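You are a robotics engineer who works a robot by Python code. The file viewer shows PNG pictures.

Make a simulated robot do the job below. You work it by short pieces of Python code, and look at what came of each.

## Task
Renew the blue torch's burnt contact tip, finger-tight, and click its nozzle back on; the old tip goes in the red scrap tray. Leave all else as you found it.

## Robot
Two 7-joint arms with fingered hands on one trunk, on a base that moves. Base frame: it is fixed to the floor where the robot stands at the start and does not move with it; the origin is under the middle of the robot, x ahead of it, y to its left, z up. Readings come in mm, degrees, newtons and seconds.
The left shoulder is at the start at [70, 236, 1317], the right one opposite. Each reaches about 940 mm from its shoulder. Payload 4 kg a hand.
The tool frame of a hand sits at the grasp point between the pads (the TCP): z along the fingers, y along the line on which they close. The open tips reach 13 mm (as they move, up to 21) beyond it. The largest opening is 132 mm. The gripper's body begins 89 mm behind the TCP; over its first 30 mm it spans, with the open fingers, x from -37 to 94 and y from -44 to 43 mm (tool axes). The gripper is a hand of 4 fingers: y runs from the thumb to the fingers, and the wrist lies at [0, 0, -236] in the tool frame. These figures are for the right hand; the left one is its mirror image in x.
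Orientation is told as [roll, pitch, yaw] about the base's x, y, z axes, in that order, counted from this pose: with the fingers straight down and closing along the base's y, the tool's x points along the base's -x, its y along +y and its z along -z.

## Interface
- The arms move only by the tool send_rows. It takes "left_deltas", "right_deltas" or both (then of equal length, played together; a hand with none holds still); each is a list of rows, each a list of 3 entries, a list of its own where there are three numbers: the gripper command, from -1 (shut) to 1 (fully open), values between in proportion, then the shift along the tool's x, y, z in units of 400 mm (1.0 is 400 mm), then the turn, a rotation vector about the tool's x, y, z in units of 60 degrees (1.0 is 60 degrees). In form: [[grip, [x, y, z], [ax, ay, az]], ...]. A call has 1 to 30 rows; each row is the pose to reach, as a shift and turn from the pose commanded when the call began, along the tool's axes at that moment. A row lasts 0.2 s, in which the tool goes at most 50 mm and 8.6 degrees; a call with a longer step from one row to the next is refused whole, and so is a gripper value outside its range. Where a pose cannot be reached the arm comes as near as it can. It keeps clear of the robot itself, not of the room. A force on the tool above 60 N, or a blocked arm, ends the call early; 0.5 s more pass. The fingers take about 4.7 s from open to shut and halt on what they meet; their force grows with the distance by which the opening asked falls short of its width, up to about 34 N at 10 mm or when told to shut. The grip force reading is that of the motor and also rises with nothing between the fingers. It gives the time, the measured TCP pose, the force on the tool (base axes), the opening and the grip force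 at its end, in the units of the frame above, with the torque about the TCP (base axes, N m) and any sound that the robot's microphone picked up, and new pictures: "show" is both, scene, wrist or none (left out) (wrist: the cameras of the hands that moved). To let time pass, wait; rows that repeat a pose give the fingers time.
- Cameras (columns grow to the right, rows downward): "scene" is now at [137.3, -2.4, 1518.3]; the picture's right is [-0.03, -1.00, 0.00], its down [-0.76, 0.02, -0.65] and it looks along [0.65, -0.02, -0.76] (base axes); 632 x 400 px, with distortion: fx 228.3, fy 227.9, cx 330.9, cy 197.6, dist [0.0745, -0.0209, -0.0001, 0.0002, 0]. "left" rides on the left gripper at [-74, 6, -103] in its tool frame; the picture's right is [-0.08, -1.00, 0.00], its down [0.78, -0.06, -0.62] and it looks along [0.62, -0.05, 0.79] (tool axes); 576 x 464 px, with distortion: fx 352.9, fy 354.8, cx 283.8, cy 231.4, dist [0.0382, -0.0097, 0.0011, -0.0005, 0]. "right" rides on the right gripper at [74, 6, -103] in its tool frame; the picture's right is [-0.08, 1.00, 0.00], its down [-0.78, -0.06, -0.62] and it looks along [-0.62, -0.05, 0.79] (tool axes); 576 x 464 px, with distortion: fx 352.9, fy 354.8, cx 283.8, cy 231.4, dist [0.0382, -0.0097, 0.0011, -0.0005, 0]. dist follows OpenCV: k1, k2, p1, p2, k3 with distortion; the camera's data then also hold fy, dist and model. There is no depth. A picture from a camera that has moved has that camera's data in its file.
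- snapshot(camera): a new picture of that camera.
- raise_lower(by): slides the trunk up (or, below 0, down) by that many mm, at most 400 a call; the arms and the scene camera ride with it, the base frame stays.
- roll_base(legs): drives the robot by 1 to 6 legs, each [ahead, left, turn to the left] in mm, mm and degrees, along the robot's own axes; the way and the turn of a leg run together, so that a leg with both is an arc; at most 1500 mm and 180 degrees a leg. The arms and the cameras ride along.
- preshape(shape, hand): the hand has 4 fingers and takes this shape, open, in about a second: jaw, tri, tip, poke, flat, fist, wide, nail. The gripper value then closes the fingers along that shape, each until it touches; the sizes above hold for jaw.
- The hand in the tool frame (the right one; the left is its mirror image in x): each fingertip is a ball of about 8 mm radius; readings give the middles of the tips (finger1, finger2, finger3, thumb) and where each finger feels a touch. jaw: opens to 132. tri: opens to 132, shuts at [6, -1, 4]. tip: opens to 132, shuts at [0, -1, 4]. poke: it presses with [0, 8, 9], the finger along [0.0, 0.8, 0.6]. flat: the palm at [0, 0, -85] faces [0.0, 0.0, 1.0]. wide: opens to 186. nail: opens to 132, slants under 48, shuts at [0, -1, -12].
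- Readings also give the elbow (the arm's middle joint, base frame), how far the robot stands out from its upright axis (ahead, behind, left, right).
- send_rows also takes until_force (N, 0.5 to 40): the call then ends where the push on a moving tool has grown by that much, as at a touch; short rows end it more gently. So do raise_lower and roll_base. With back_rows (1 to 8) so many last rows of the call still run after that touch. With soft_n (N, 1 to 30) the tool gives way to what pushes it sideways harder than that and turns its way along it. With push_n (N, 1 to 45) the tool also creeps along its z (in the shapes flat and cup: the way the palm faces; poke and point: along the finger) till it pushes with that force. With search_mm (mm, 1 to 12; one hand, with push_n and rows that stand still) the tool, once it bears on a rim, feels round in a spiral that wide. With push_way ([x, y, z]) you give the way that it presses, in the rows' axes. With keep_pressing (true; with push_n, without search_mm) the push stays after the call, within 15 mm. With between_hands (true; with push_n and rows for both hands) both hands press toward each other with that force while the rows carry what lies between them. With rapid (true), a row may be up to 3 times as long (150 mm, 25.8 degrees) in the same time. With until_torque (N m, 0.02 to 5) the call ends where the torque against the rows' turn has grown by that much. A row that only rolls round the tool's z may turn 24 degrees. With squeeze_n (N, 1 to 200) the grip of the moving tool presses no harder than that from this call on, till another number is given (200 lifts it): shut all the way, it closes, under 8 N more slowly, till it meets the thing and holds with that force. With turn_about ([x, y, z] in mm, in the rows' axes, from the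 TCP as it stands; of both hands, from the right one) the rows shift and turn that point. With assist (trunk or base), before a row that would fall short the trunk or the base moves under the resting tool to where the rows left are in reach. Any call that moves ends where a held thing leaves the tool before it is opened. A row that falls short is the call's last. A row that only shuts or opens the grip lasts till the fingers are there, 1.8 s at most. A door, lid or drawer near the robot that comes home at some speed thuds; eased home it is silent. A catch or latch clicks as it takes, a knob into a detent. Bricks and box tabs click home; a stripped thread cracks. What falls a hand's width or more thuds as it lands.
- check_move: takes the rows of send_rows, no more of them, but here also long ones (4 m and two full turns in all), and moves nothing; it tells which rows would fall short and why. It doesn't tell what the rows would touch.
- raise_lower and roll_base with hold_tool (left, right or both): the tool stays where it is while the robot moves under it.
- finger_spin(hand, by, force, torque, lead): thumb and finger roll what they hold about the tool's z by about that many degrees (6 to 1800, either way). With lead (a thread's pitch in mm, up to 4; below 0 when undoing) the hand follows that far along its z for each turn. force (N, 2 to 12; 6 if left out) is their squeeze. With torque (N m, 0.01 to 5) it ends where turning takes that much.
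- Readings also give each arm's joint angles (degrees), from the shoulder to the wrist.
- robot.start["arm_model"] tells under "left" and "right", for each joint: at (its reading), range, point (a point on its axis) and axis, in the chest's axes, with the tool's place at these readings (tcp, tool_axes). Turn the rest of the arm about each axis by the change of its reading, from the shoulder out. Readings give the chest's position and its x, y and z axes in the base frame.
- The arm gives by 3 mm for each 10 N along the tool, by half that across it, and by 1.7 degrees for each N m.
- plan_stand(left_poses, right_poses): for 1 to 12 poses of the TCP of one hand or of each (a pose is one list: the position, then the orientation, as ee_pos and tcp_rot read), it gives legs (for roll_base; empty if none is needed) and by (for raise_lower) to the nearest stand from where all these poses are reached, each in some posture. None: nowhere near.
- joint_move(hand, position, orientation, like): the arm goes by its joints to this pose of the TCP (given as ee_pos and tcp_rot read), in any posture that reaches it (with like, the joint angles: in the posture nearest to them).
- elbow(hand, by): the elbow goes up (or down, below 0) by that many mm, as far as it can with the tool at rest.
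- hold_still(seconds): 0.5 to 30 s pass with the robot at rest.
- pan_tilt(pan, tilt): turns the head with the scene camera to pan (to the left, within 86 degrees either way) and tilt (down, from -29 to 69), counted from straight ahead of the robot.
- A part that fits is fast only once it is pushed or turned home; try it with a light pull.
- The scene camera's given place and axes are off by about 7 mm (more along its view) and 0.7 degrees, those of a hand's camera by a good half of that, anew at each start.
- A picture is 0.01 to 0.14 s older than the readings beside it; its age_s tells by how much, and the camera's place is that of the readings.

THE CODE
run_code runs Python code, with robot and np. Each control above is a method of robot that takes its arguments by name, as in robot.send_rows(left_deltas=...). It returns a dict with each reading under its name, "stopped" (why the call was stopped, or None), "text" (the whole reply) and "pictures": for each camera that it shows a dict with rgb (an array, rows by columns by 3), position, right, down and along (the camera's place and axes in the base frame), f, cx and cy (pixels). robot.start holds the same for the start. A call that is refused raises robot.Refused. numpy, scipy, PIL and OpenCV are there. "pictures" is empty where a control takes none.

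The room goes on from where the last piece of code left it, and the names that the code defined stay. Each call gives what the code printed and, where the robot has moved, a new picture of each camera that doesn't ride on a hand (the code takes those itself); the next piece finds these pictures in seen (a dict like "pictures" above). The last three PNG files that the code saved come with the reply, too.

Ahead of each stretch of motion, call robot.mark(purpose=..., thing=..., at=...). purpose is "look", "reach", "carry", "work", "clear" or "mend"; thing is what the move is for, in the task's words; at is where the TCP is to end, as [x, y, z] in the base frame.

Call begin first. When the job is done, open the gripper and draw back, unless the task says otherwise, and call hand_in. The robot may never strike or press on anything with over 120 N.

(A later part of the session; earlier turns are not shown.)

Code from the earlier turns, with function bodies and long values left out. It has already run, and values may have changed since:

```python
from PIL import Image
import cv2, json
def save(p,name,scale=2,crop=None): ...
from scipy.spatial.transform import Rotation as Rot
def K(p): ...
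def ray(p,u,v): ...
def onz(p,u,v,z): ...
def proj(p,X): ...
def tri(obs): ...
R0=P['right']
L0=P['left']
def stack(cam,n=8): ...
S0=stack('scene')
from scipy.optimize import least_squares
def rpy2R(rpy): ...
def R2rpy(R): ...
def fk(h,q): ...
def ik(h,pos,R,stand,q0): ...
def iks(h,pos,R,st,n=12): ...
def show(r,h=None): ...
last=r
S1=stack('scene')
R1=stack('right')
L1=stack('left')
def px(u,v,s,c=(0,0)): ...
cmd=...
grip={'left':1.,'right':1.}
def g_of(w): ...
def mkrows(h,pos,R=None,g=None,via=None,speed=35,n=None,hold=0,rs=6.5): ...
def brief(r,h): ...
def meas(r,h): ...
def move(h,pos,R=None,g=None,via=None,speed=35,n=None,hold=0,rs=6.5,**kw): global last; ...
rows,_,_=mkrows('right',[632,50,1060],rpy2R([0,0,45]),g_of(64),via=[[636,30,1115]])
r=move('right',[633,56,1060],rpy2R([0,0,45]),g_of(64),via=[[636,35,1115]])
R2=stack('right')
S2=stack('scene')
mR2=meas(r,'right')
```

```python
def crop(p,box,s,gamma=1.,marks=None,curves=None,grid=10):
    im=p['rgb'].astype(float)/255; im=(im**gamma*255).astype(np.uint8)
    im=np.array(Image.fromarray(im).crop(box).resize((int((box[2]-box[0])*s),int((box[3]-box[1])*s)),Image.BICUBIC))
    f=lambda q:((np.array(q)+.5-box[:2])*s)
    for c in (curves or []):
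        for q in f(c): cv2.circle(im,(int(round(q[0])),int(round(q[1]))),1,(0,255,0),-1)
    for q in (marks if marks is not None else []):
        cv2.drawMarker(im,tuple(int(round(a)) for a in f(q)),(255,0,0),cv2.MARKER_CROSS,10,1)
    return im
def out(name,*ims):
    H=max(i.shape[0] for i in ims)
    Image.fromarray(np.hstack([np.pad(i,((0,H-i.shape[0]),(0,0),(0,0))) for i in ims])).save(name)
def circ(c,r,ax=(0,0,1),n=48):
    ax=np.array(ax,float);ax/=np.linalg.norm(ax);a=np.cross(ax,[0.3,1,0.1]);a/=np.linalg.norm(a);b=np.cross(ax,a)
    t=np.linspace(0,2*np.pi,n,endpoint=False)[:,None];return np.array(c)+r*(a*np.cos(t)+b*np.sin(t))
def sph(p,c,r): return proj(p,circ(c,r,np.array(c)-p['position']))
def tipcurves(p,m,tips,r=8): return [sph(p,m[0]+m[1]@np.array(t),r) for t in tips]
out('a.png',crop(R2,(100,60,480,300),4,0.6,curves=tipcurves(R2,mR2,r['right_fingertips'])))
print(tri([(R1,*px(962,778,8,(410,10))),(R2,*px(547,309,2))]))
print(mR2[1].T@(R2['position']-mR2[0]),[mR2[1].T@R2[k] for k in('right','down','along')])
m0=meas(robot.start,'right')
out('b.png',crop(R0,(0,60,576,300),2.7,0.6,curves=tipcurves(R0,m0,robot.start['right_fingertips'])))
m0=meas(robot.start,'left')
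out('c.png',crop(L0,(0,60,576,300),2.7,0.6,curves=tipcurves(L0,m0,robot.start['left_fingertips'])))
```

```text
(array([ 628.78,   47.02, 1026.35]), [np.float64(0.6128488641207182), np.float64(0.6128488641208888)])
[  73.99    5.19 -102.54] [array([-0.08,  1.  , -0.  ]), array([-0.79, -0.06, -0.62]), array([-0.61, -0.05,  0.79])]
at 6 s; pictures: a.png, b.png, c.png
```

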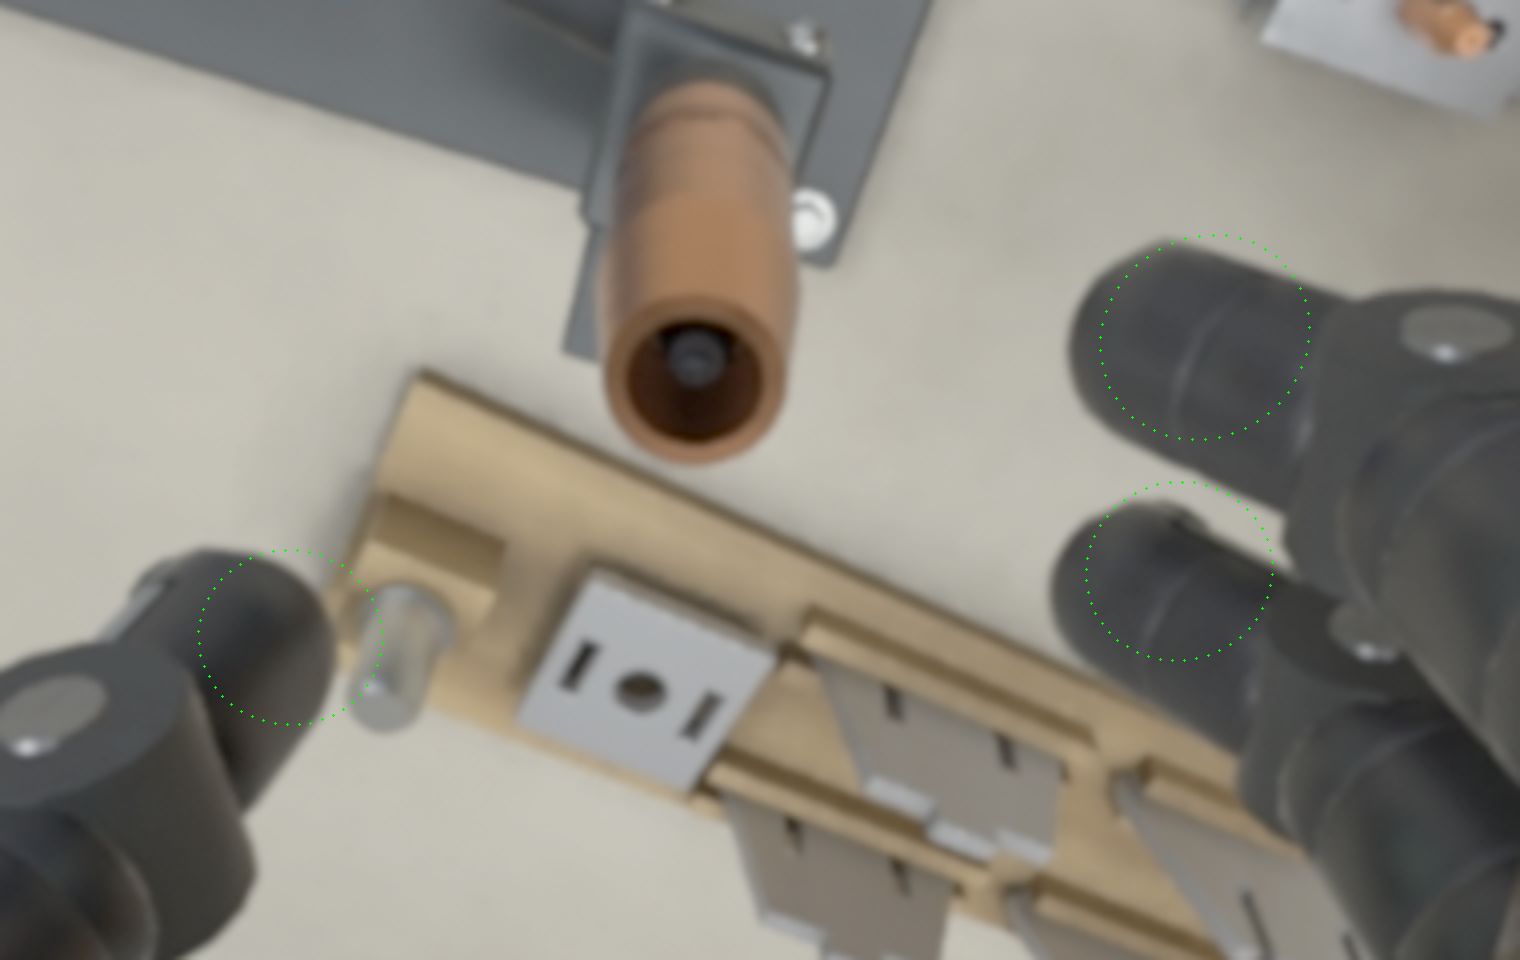

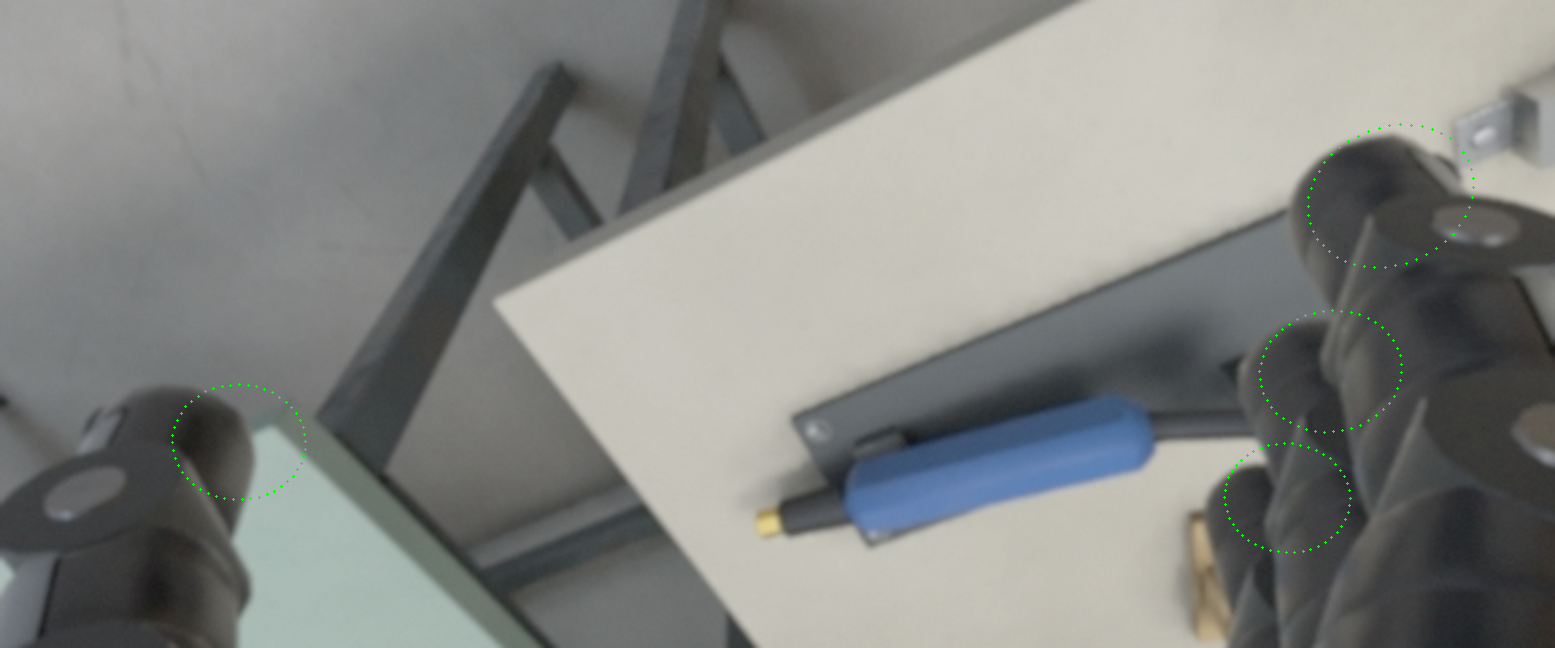

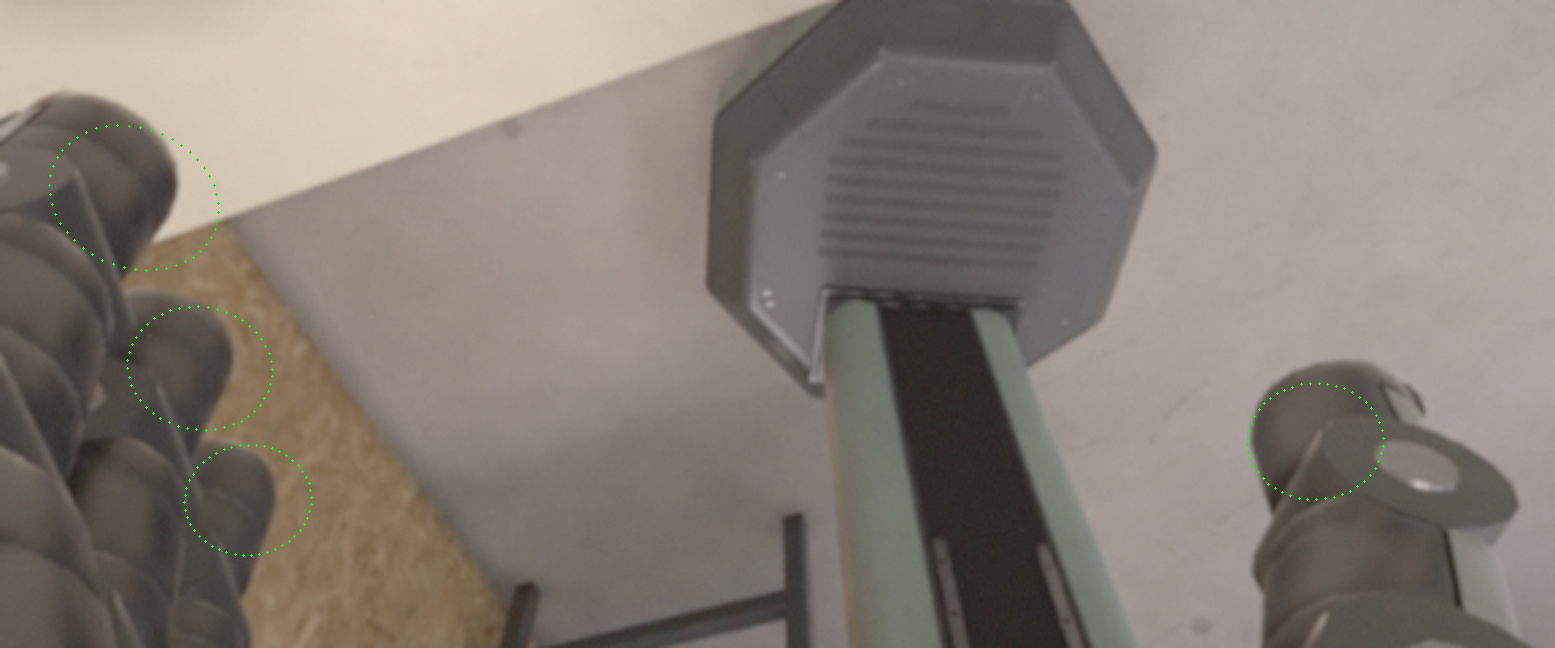

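```python
views={}   # name -> dict(cam,p,obs,edges)
def addview(name,cam,p,obs,m=None,edges=None): views[name]=dict(cam=cam,p=p,obs=obs,m=m,edges=edges or [])
def O(s,c=(0,0),**k): return {n:px(u,v,s,c) for n,(u,v) in k.items()}
def E(tip,s,c,pts): return [(np.array(tip,float),px(u,v,s,c)) for u,v in pts]
addview('R0','right',R0,O(2,RF=(604,438),HR=(1100,220),T1=(366,344),T2=(701,777),PRF=(586,431)),meas(robot.start,'right'),
  E([0,-76,4],2.7,(0,60),[(253,450),(232,405),(190,388)])+E([23,74,5],2.7,(0,60),[(1290,212),(1315,158),(1375,136)])+E([0,74,5],2.7,(0,60),[(1239,380),(1262,334)])+E([-23,74,5],2.7,(0,60),[(1206,515),(1228,473)]))
addview('R1','right',R1,{**O(2,RF=(426,138),RB=(483,278),PIN=(827,438),CS1=(880,98),CS2=(950,75),T2=(527,681),PRF=(402,122),BFR=(766,308)),**O(8,(410,10),N=(958,778))})
addview('R2','right',R2,{**O(2,LF=(665,49),RB=(58,51),LB=(603,230),HR=(816,84),HL=(976,144),hR=(874,110),PIN=(392,469),SQ=(520,465),CS1=(530,113),CS2=(602,139),BFR=(412,307)),**O(4,(100,60),N=(695,380),NT=(1471,38))},mR2,
  E([0.3,-41.5,3.6],4,(100,60),[(335,650),(305,580),(240,550)])+E([23,39.3,5],4,(100,60),[(1069,345),(1100,272),(1100,420)])+E([0,39.3,5],4,(100,60),[(1051,592),(1085,525),(1080,660)]))
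addview('L0','left',L0,O(2,TR=(160,96)),meas(robot.start,'left'),
  E([0,-76,4],2.7,(0,60),[(1252,430),(1275,380),(1320,362)])+E([-23,74,5],2.7,(0,60),[(178,180),(150,122),(90,94)])+E([0,74,5],2.7,(0,60),[(232,355),(208,305)])+E([23,74,5],2.7,(0,60),[(275,495),(253,452)]))
addview('L1','left',L1,O(2,LF=(938,84),HR=(821,112),HL=(689,134),hR=(789,126),hL=(730,135),TR=(265,248)))
addview('S1','scene',S1,{**O(9,(265,210),LF=(566,586),LB=(515,383),RB=(1114,241),RF=(1207,426),HR=(373,668),HL=(132,734),hR=(304,664),hL=(197,693),N=(660,163),SQ=(443,55),CS1=(702,364),CS2=(630,382),PRF=(1243,446)),**O(2.5,T1=(1131,728),T2=(938,406))})
addview('S0','scene',S0,{**O(8,(210,160),LF=(774,574),LB=(712,444),HR=(632,652),HL=(443,729),hR=(574,652),hL=(491,682),N=(793,183),SQ=(624,216)),**O(2.5,T1=(1021,569),T2=(842,346))})
def camR(p):
    M=np.array([p['right'],p['down'],p['along']]).T;u,_,v=np.linalg.svd(M);return u@v
def adj(p,d):
    M=camR(p);q=dict(p);q['position']=p['position']+M@d[:3];M2=M@Rot.from_rotvec(np.radians(d[3:6])).as_matrix()
    q['right'],q['down'],q['along']=M2.T;return q
def BA(extra=None,verbose=True):
    global mount,LM,VP,LMs
    names=sorted({n for v in views.values() for n in v['obs']});names=[n for n in names if sum(n in v['obs'] for v in views.values())>1]
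    X0=[tri([(v['p'],*v['obs'][n]) for v in views.values() if n in v['obs']])[0] for n in names]
    cams=['scene','left','right'];vn=list(views)
    def unpack(x): return {c:x[6*i:6*i+6] for i,c in enumerate(cams)},{n:x[18+6*i:24+6*i] for i,n in enumerate(vn)},{n:x[18+6*len(vn)+3*i:21+6*len(vn)+3*i] for i,n in enumerate(names)}
    def f(x,rep=False):
        mo,dv,X=unpack(x);res=[mo['scene']/[5,5,8,.5,.5,.5],mo['left']/[3,3,4,.35,.35,.35],mo['right']/[3,3,4,.35,.35,.35]]
        for n,v in views.items():
            res.append(dv[n]/[1,1,1,.15,.15,.15]);q=adj(v['p'],mo[v['cam']]+dv[n])
            ks=[k for k in v['obs'] if k in X]
            if ks:
                e=proj(q,[X[k] for k in ks])-np.array([v['obs'][k] for k in ks]);res.append(e.ravel()/.5)
                if rep: print(n,{k:round(float(np.linalg.norm(a)),1) for k,a in zip(ks,e)})
            q=adj(v['p'],mo[v['cam']]);ee=[]
            for t,uv in v['edges']:
                o,d=ray(q,*uv);ee.append(np.linalg.norm(np.cross(v['m'][0]+v['m'][1]@t-o,d))-8)
            res.append(np.array(ee)/1.2)
            if rep and ee: print('   edges',np.array(ee))
        if extra: res.append(extra(X))
        return np.concatenate(res)
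    s=least_squares(f,np.r_[np.zeros(18+6*len(vn)),np.ravel(X0)],loss='soft_l1',f_scale=2)
    mount,dv,LM=unpack(s.x);sd=np.sqrt(np.diag(np.linalg.inv(s.jac.T@s.jac)));ms,_,LMs=unpack(sd)
    VP={n:adj(v['p'],mount[v['cam']]+dv[n]) for n,v in views.items()}
    if verbose:
        f(s.x,True)
        for c in cams: print(c,mount[c],'+-',ms[c])
        for n in LM: print(n,LM[n],LMs[n])
        for n in dv: print(n,dv[n])
BA()
```

```text
R0 {'RF': 0.2, 'HR': 0.1, 'T1': 0.1, 'T2': 0.3, 'PRF': 0.1}
   edges [-0.19 -0.07  0.05 -0.06  0.21 -0.39  0.46  0.14  0.1  -0.6 ]
R1 {'RF': 0.1, 'RB': 0.1, 'PIN': 0.0, 'CS1': 0.4, 'CS2': 0.1, 'T2': 0.2, 'PRF': 0.1, 'BFR': 0.2, 'N': 0.2}
R2 {'LF': 0.2, 'RB': 0.1, 'LB': 0.0, 'HR': 0.2, 'HL': 0.2, 'hR': 0.1, 'PIN': 0.0, 'SQ': 0.2, 'CS1': 0.3, 'CS2': 0.1, 'BFR': 0.1, 'N': 0.2}
   edges [-0.04  0.29  0.87  0.07  0.15 -0.1   0.   -0.39  0.34]
L0 {'TR': 0.0}
   edges [-0.34 -0.05  0.39  0.01  0.15 -0.06 -0.14 -0.02 -0.14 -0.54]
L1 {'LF': 0.3, 'HR': 0.7, 'HL': 0.1, 'hR': 0.2, 'hL': 0.2, 'TR': 0.0}
S1 {'LF': 0.3, 'LB': 0.1, 'RB': 0.2, 'RF': 0.2, 'HR': 0.5, 'HL': 0.3, 'hR': 0.2, 'hL': 0.4, 'N': 0.2, 'SQ': 0.4, 'CS1': 0.2, 'CS2': 0.4, 'PRF': 0.3, 'T1': 0.2, 'T2': 0.2}
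S0 {'LF': 0.2, 'LB': 0.1, 'HR': 0.2, 'HL': 0.4, 'hR': 0.1, 'hL': 0.2, 'N': 0.1, 'SQ': 0.3, 'T1': 0.4, 'T2': 0.3}
scene [ -2.77  -4.24 -11.01  -0.07   0.17   0.  ] +- [3.21 2.96 3.18 0.25 0.25 0.24]
left [ 1.77  1.38  4.96 -0.15  0.19  0.05] +- [1.03 0.86 1.16 0.26 0.26 0.24]
right [ 3.35 -1.51  3.18 -0.13  0.21 -0.24] +- [0.66 0.66 1.   0.22 0.21 0.21]
BFR [760.61  57.34 801.59] [3.06 2.06 5.19]
CS1 [620.79  34.71 918.79] [1.22 1.19 2.71]
CS2 [611.11  56.57 920.56] [1.19 1.3  2.79]
HL [517.18 213.81 804.16] [1.48 1.58 3.04]
HR [550.21 135.94 805.37] [1.4  1.43 2.89]
LB [658.61 105.87 810.95] [1.99 1.73 4.94]
LF [584.03  74.09 810.3 ] [1.42 1.36 3.19]
N [ 628.57   51.5  1020.98] [1.15 1.2  2.07]
PIN [802.54  88.26 878.96] [3.33 2.26 4.16]
PRF [ 675.32 -166.76  805.77] [2.   1.64 3.38]
RB [ 755.24 -121.1   810.17] [2.81 1.65 4.4 ]
RF [ 681.54 -154.14  806.79] [2.01 1.59 3.41]
SQ [787.68 156.23 833.9 ] [4.79 2.89 6.91]
T1 [ 598.05 -307.19  800.9 ] [ 5.55  4.42 10.53]
T2 [1169.15  -65.8   799.27] [11.06  2.49  7.8 ]
TR [379.38 477.   831.11] [3.91 3.52 8.44]
hL [526.84 191.71 822.07] [1.46 1.56 3.32]
hR [541.02 157.64 821.85] [1.38 1.44 2.81]
R0 [ 0.37 -0.09  0.16 -0.06  0.    0.12]
R1 [-0.31  0.13 -0.19  0.08  0.01 -0.07]
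R2 [-0.   -0.28  0.26 -0.04  0.01 -0.06]
L0 [-0.02  0.02 -0.   -0.   -0.   -0.  ]
L1 [ 0.1   0.11 -0.05 -0.02  0.03  0.  ]
S1 [-0.04 -0.02 -0.15  0.    0.    0.  ]
S0 [-0.07 -0.13  0.01 -0.01  0.01 -0.  ]
at 6 s; pictures: none, as the robot has not moved
```

```python
N=LM['N'].copy()
def noz(p,c,prof=((0,10),(-25,12.5),(-76,12.5))): return [proj(p,circ(np.array(c)+[0,0,z],r_)) for z,r_ in prof]
out('a.png',crop(VP['R1'],(420,20,570,140),6,0.7,curves=noz(VP['R1'],N)),crop(VP['R2'],(230,50,320,190),6,0.7,curves=noz(VP['R2'],N)))
out('b.png',crop(VP['S1'],(320,215,360,265),16,0.7,curves=noz(VP['S1'],N)),crop(VP['S0'],(290,170,330,220),16,0.7,curves=noz(VP['S0'],N)))
print(mR2[1].T@(N-mR2[0]))
```

```text
[ 5.39 -0.99 41.64]
at 6 s; pictures: a.png, b.png
```

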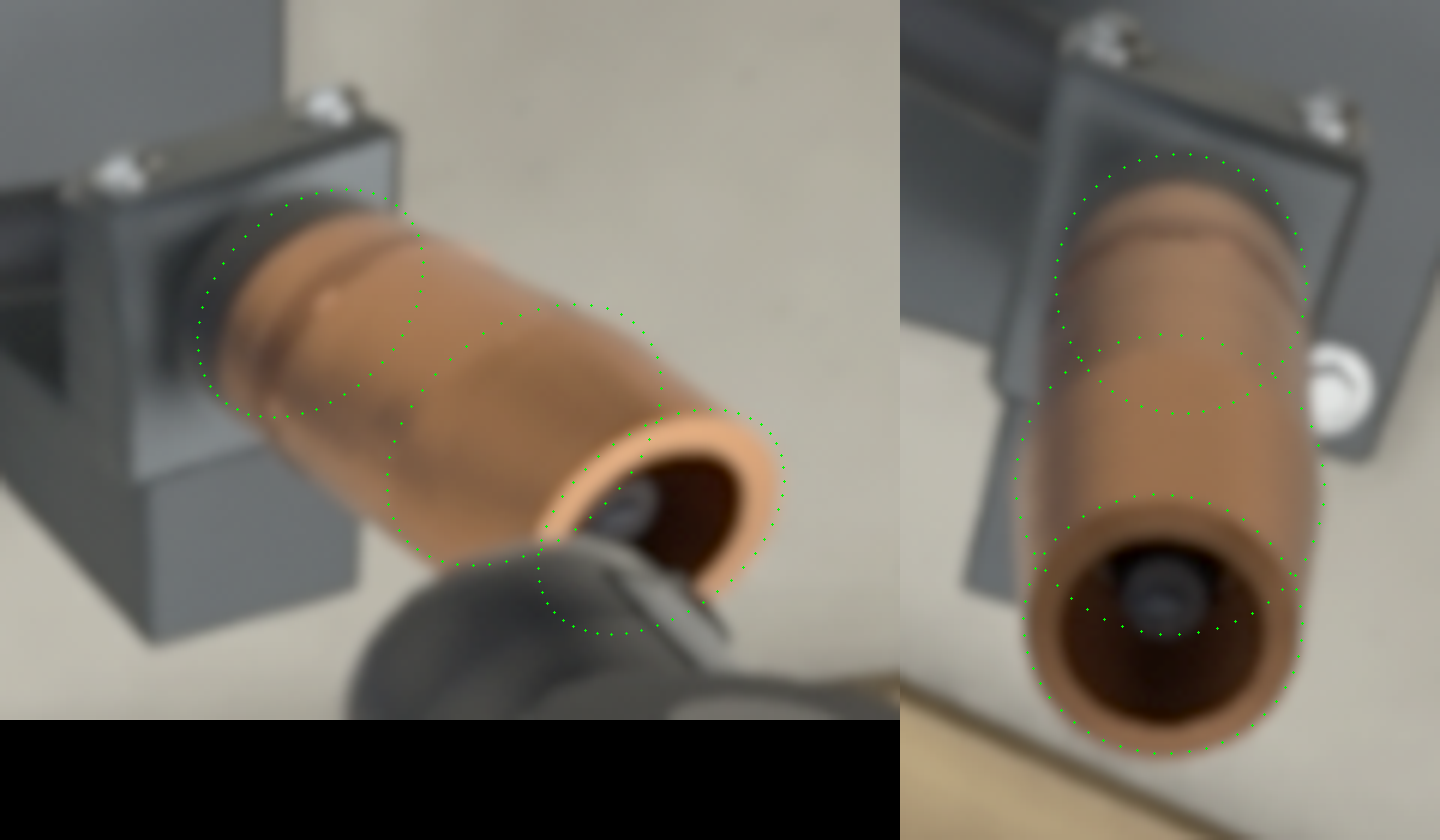

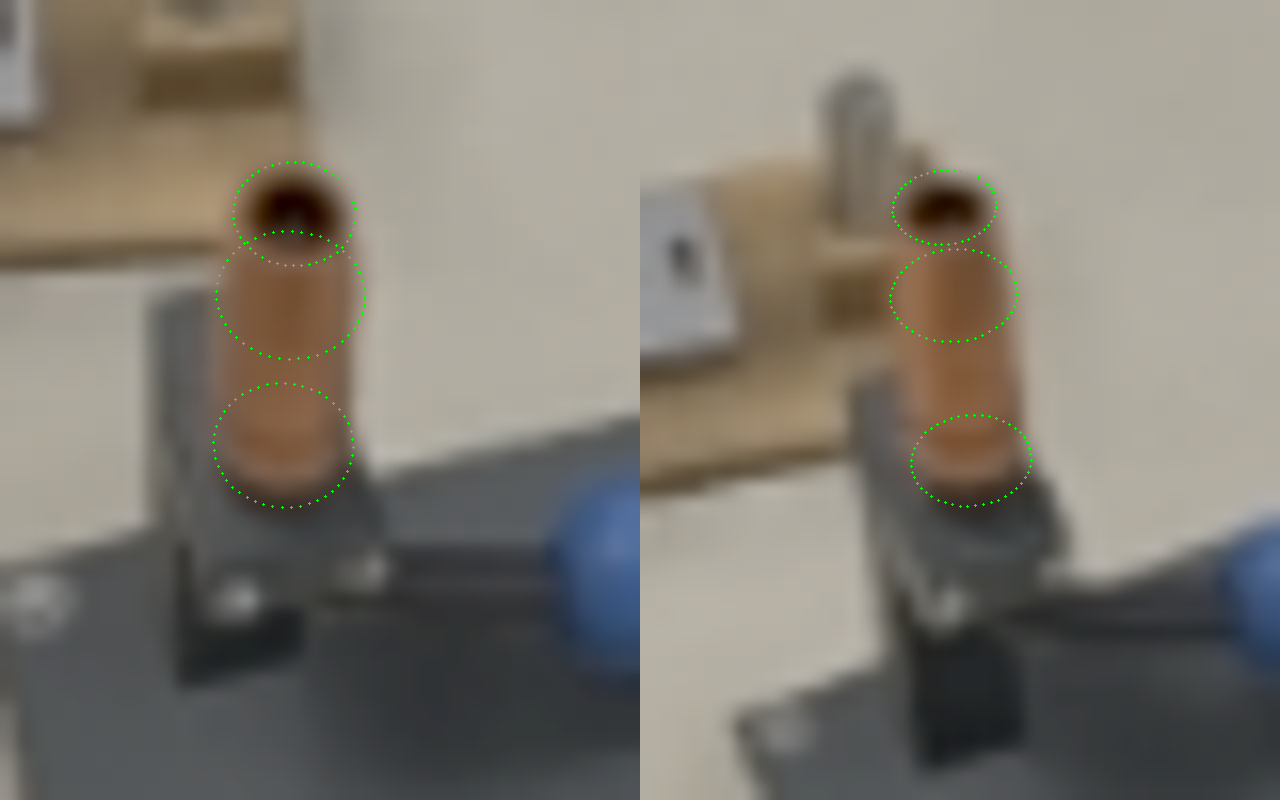

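```python
p,Rr=cmd['right'];tgt=p+Rr@np.array([-1.8,0,71.5])
robot.mark(purpose='reach',thing="blue torch's nozzle",at=tgt.tolist())
r=move('right',tgt,g=g_of(44),speed=25)
R3=stack('right');mR3=meas(r,'right');q=adj(R3,mount['right'])
prof=((0,10),(-25,12),(-70,12))
out('a.png',crop(q,(100,60,480,400),3.5,0.7,curves=noz(q,N,prof)+tipcurves(q,mR3,r['right_fingertips'])))
print(mR3[1].T@(N-mR3[0]))
```

```text
t 6.8 stopped None
   ee_pos [633.5, 55.9, 987.9]
   tcp_rot [0.0, 0.3, 44.8]
   contact_force [0.1, 0.1, -0.3]
   moment [-0.03, 0.0, -0.01]
   gripper_width 43.3
   grasp_force 0.0
   fingertips [[23.3, 29.0, 4.6], [0.5, 29.5, 5.9], [-23.3, 102.2, -11.8], [-0.4, -30.5, 2.9]]
   joint angles [110.8, 11.3, -118.1, 106.5, -61.8, 13.2, 58.7]
  * right joints allow a turn about the tool's z of [120.0, -240.0]
[  6.77   0.35 -33.04]
at 7 s; pictures: scene, a.png
```

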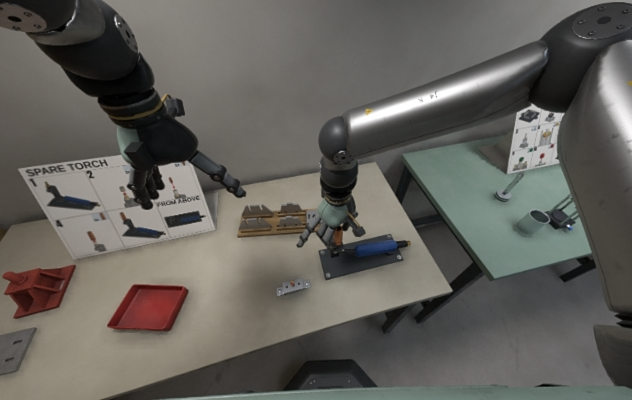

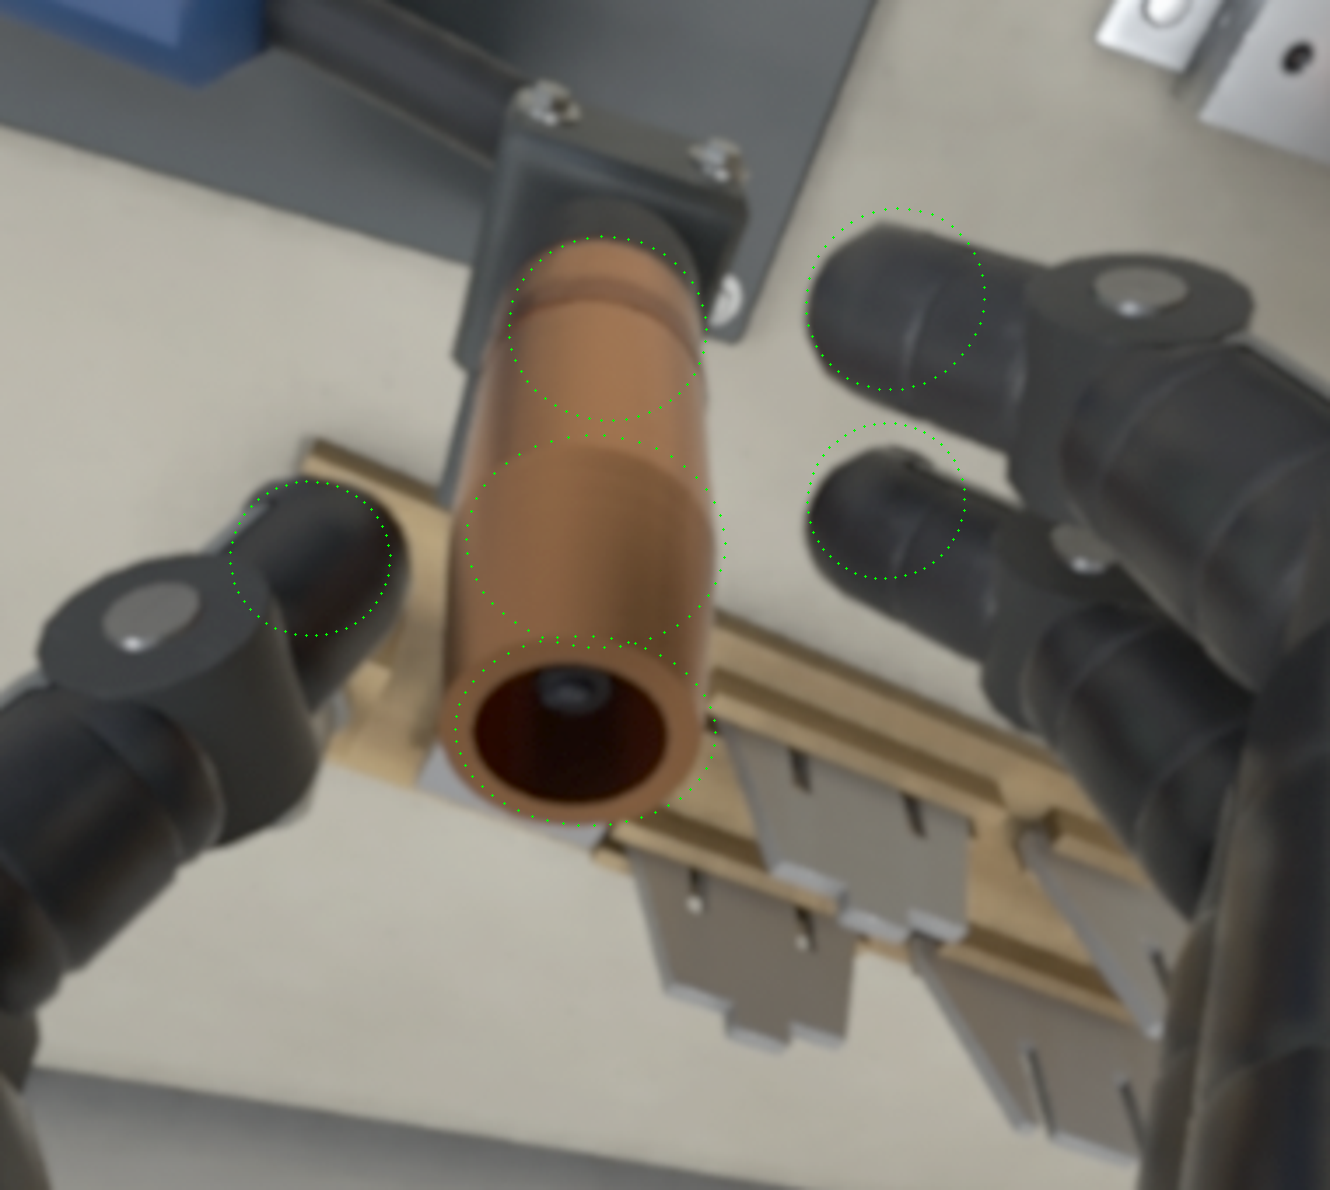

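```python
addview('R3','right',R3,O(3.5,(100,60),N=(571,731),CS1=(548,104),CS2=(719,160),hR=(1297,57),HR=(1164,8)),mR3)
p,Rr=cmd['right'];tgt=p+Rr@np.array([0,-0.7,0])
robot.mark(purpose='reach',thing="blue torch's nozzle",at=tgt.tolist())
r=move('right',tgt,g=-1,n=1,hold=2,squeeze_n=25)
print(r['text'])
R4=stack('right');mR4=meas(r,'right');q=adj(R4,mount['right'])
out('a.png',crop(q,(100,60,480,400),3.5,0.7,curves=noz(q,N,prof)+tipcurves(q,mR4,r['right_fingertips'])))
```

```text
t 10.1 stopped None
   ee_pos [633.6, 57.1, 989.6]
   tcp_rot [0.0, 0.2, 44.8]
   contact_force [1.4, -1.6, 0.1]
   moment [0.01, -0.01, 0.01]
   gripper_width 15.1
   grasp_force 17.9
   fingertips [[23.0, 2.2, 2.4], [-0.4, 16.7, 5.2], [-23.4, 86.9, -0.9], [0.0, -18.1, 3.1]]
   joint angles [110.9, 11.5, -118.1, 106.6, -61.8, 13.1, 58.6]
  * left_mean force [0.22, -0.12, -0.14]
  * right_mean force [0.7, -1.13, 0.05]
  * right_touch [[16.8, 1.9, 1.6], [1.0, 10.9, 5.0], None, [2.7, -11.9, 3.1]]
  * right joints allow a turn about the tool's z of [120.0, -240.0]
time: 10.1
left_ee_pos: [546.1, 307.7, 1209.5]
left_tcp_rot: [-0.1, 0.1, 10.2]
left_contact_force: [0.0, -0.2, 0.1]
left_mean force: [0.22, -0.12, -0.14]
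left_moment: [-0.01, 0.0, -0.02]
left_gripper_width: 132.0
left_grasp_force: 0.1
left_shape: jaw
left_fingertips: [[-22.9, 74.6, 4.9], [0.2, 74.0, 5.0], [23.0, 73.9, 5.4], [0.4, -76.2, 4.3]]
left_joint angles: [-17.2, 145.9, 35.1, 124.6, -56.9, 43.4, -105.2]
left_elbow: [276.9, 439.8, 1592.3]
right_ee_pos: [633.6, 57.1, 989.6]
right_tcp_rot: [0.0, 0.2, 44.8]
right_contact_force: [1.4, -1.6, 0.1]
right_mean force: [0.7, -1.13, 0.05]
right_moment: [0.01, -0.01, 0.01]
right_gripper_width: 15.1
right_grasp_force: 17.9
right_shape: tri
right_fingertips: [[23.0, 2.2, 2.4], [-0.4, 16.7, 5.2], [-23.4, 86.9, -0.9], [0.0, -18.1, 3.1]]
right_touch: [[16.8, 1.9, 1.6], [1.0, 10.9, 5.0], -, [2.7, -11.9, 3.1]]
right_joint angles: [110.9, 11.5, -118.1, 106.6, -61.8, 13.1, 58.6]
right_elbow: [607.2, -204.9, 1426.7]
right joints allow a turn about the tool's z of: [120.0, -240.0]
trunk travel left (down, up): [-797.0, 143.0]
robot x, y, heading: [170.8, 0.1, 10.0]
stands out: [525.0, 288.0, 497.0, 346.0]
chest position: [173.9, 1.7, 1316.2]
chest axes: [[0.9845, 0.1753, -0.0035], [-0.1753, 0.9845, -0.0006], [0.0034, 0.0012, 1.0]]
head pan, tilt: [-1.8, 49.4]
at 10 s; pictures: scene, a.png
```

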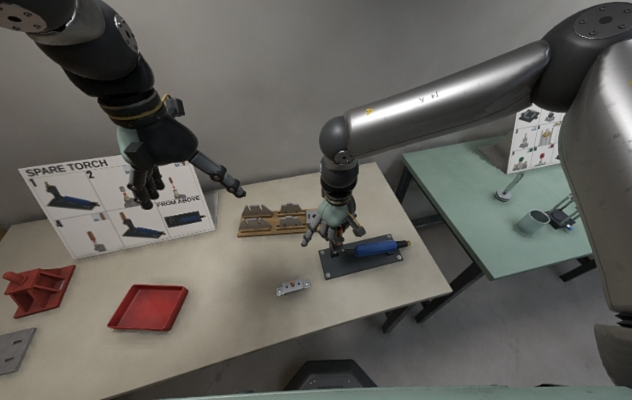

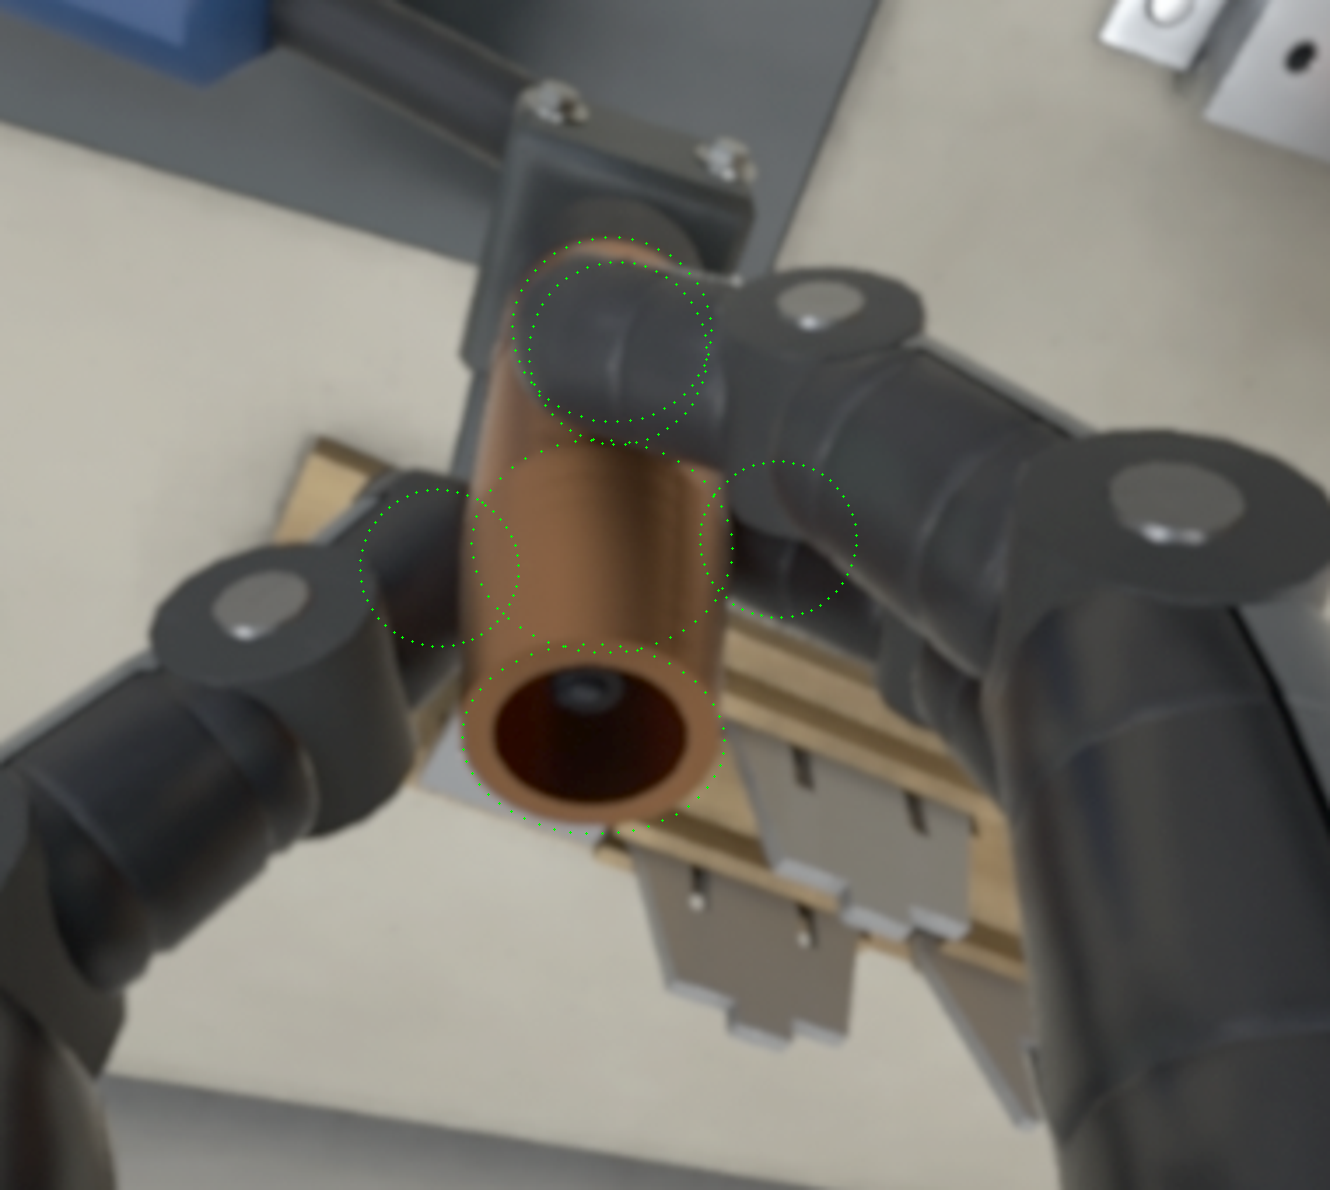

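```python
cN=cmd['right'];print(cN[0])
robot.mark(purpose='work',thing="blue torch's nozzle",at=(cN[0]+[0,0,16]).tolist())
r=move('right',cN[0]+[0,0,16],n=7)
R5=stack('right');mR5=meas(r,'right');q=adj(R5,mount['right'])
out('a.png',crop(q,(100,60,480,400),3.5,0.7,curves=noz(q,N+[0,0,16],prof)))
S3=stack('scene');out('b.png',crop(S3,(290,200,390,290),10,0.7))
```

```text
[634.77  56.78 988.5 ]
t 11.8 stopped None
   ee_pos [632.0, 56.0, 1005.6]
   tcp_rot [0.0, 0.2, 44.8]
   contact_force [-0.7, 0.6, -1.5]
   moment [-0.04, -0.01, -0.01]
   gripper_width 13.4
   grasp_force 17.6
   fingertips [[23.0, 2.2, 2.4], [-0.1, 18.1, 5.7], [-24.1, 81.3, 2.0], [-0.2, -16.8, 2.4]]
   joint angles [112.4, 12.0, -116.9, 107.1, -63.0, 14.8, 58.7]
  * right_touch [[17.2, 1.8, 2.2], [1.3, 12.6, 5.2], None, [3.3, -11.1, 3.1]]
  * right joints allow a turn about the tool's z of [120.0, -240.0]
  * heard pop
at 12 s; pictures: scene, a.png, b.png
```

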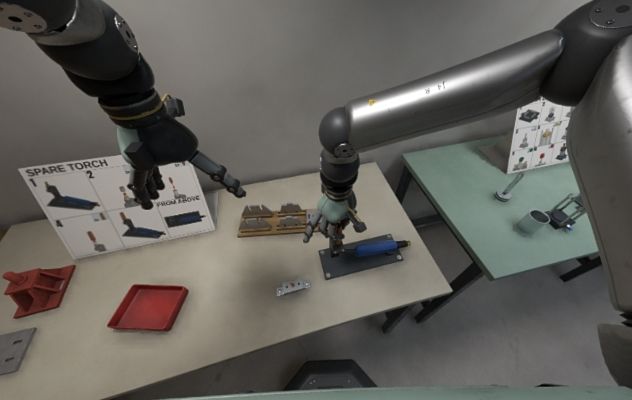

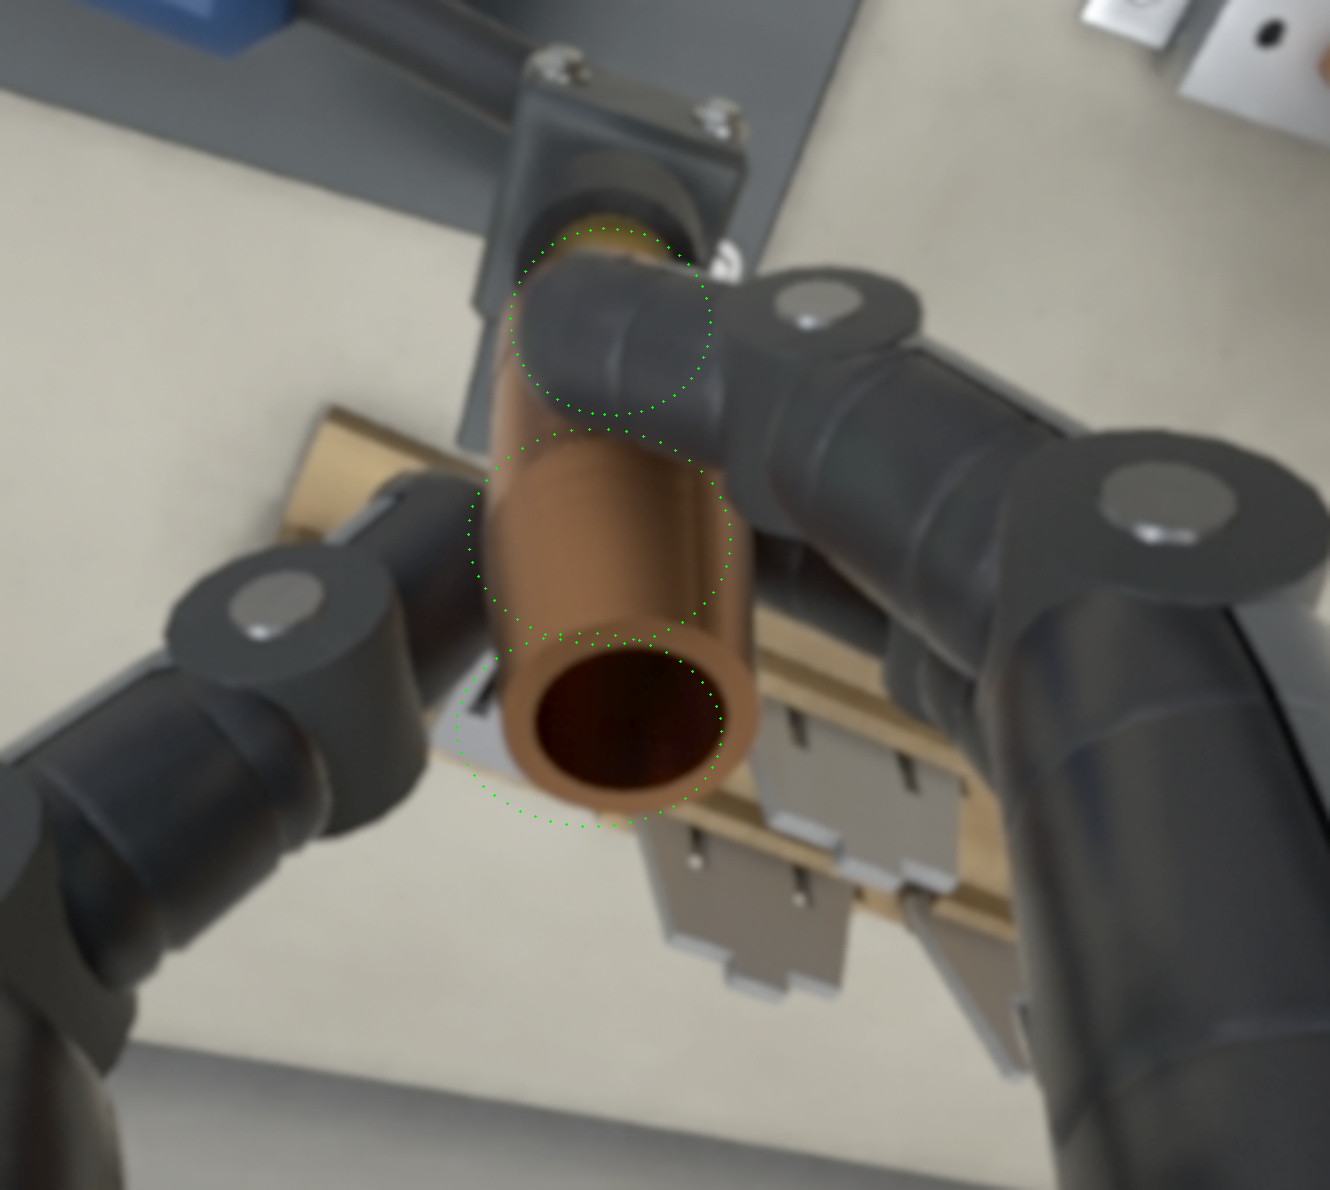

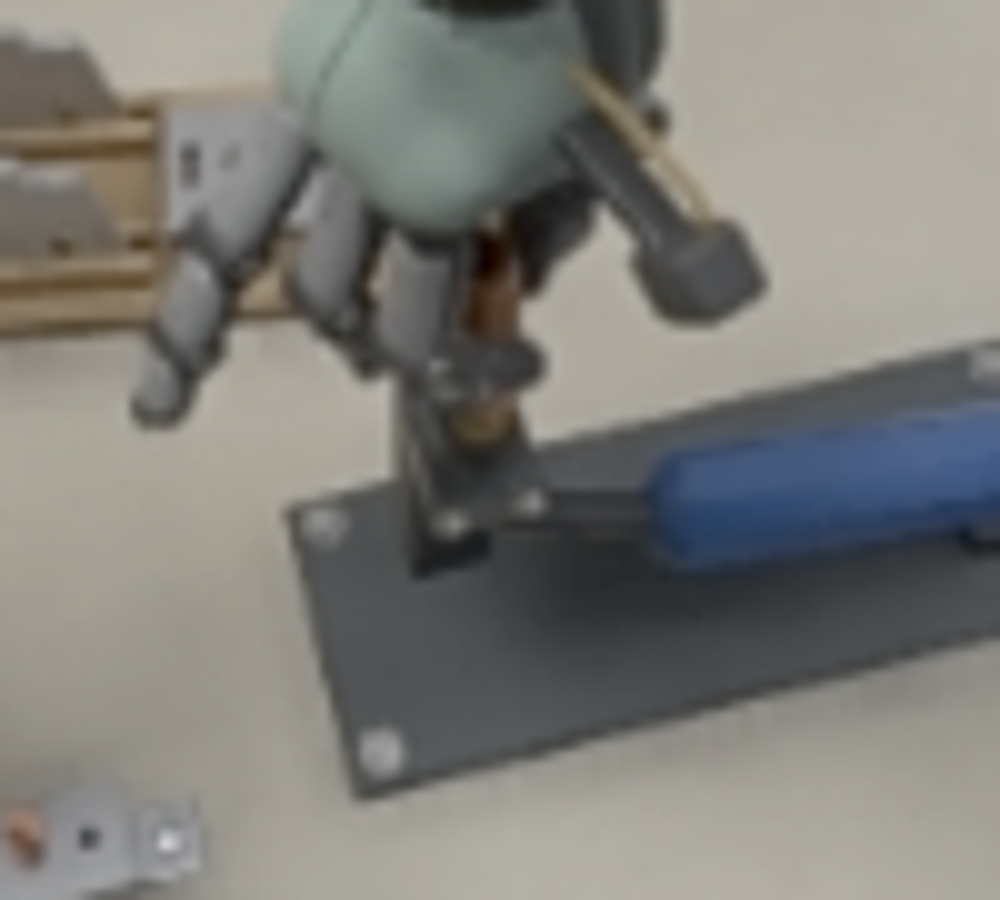

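```python
robot.mark(purpose='carry',thing="blue torch's nozzle",at=(cN[0]+[0,0,88]).tolist())
r=move('right',cN[0]+[0,0,88],n=8)
R6=stack('right');mR6=meas(r,'right');q=adj(R6,mount['right'])
out('a.png',crop(q,(100,20,480,400),3,0.7,curves=noz(q,N+[0,0,88],prof)))
S3=stack('scene');out('b.png',crop(S3,(290,180,390,270),10,0.7))
```

```text
t 13.8 stopped None
   ee_pos [634.2, 56.7, 1078.3]
   tcp_rot [0.0, 0.2, 44.8]
   contact_force [0.1, -0.8, -0.8]
   moment [0.03, 0.0, -0.02]
   gripper_width 12.9
   grasp_force 25.1
   fingertips [[23.4, 1.5, 3.7], [-0.1, 18.1, 5.7], [-24.1, 81.3, 2.0], [-0.1, -15.6, 1.3]]
   joint angles [119.7, 13.6, -112.5, 107.7, -67.0, 23.0, 58.3]
  * right_touch [[18.1, 0.8, 2.5], [1.0, 13.7, 4.6], None, [2.1, -9.8, 2.8]]
  * right joints allow a turn about the tool's z of [110.0, -240.0]
at 14 s; pictures: scene, a.png, b.png
```

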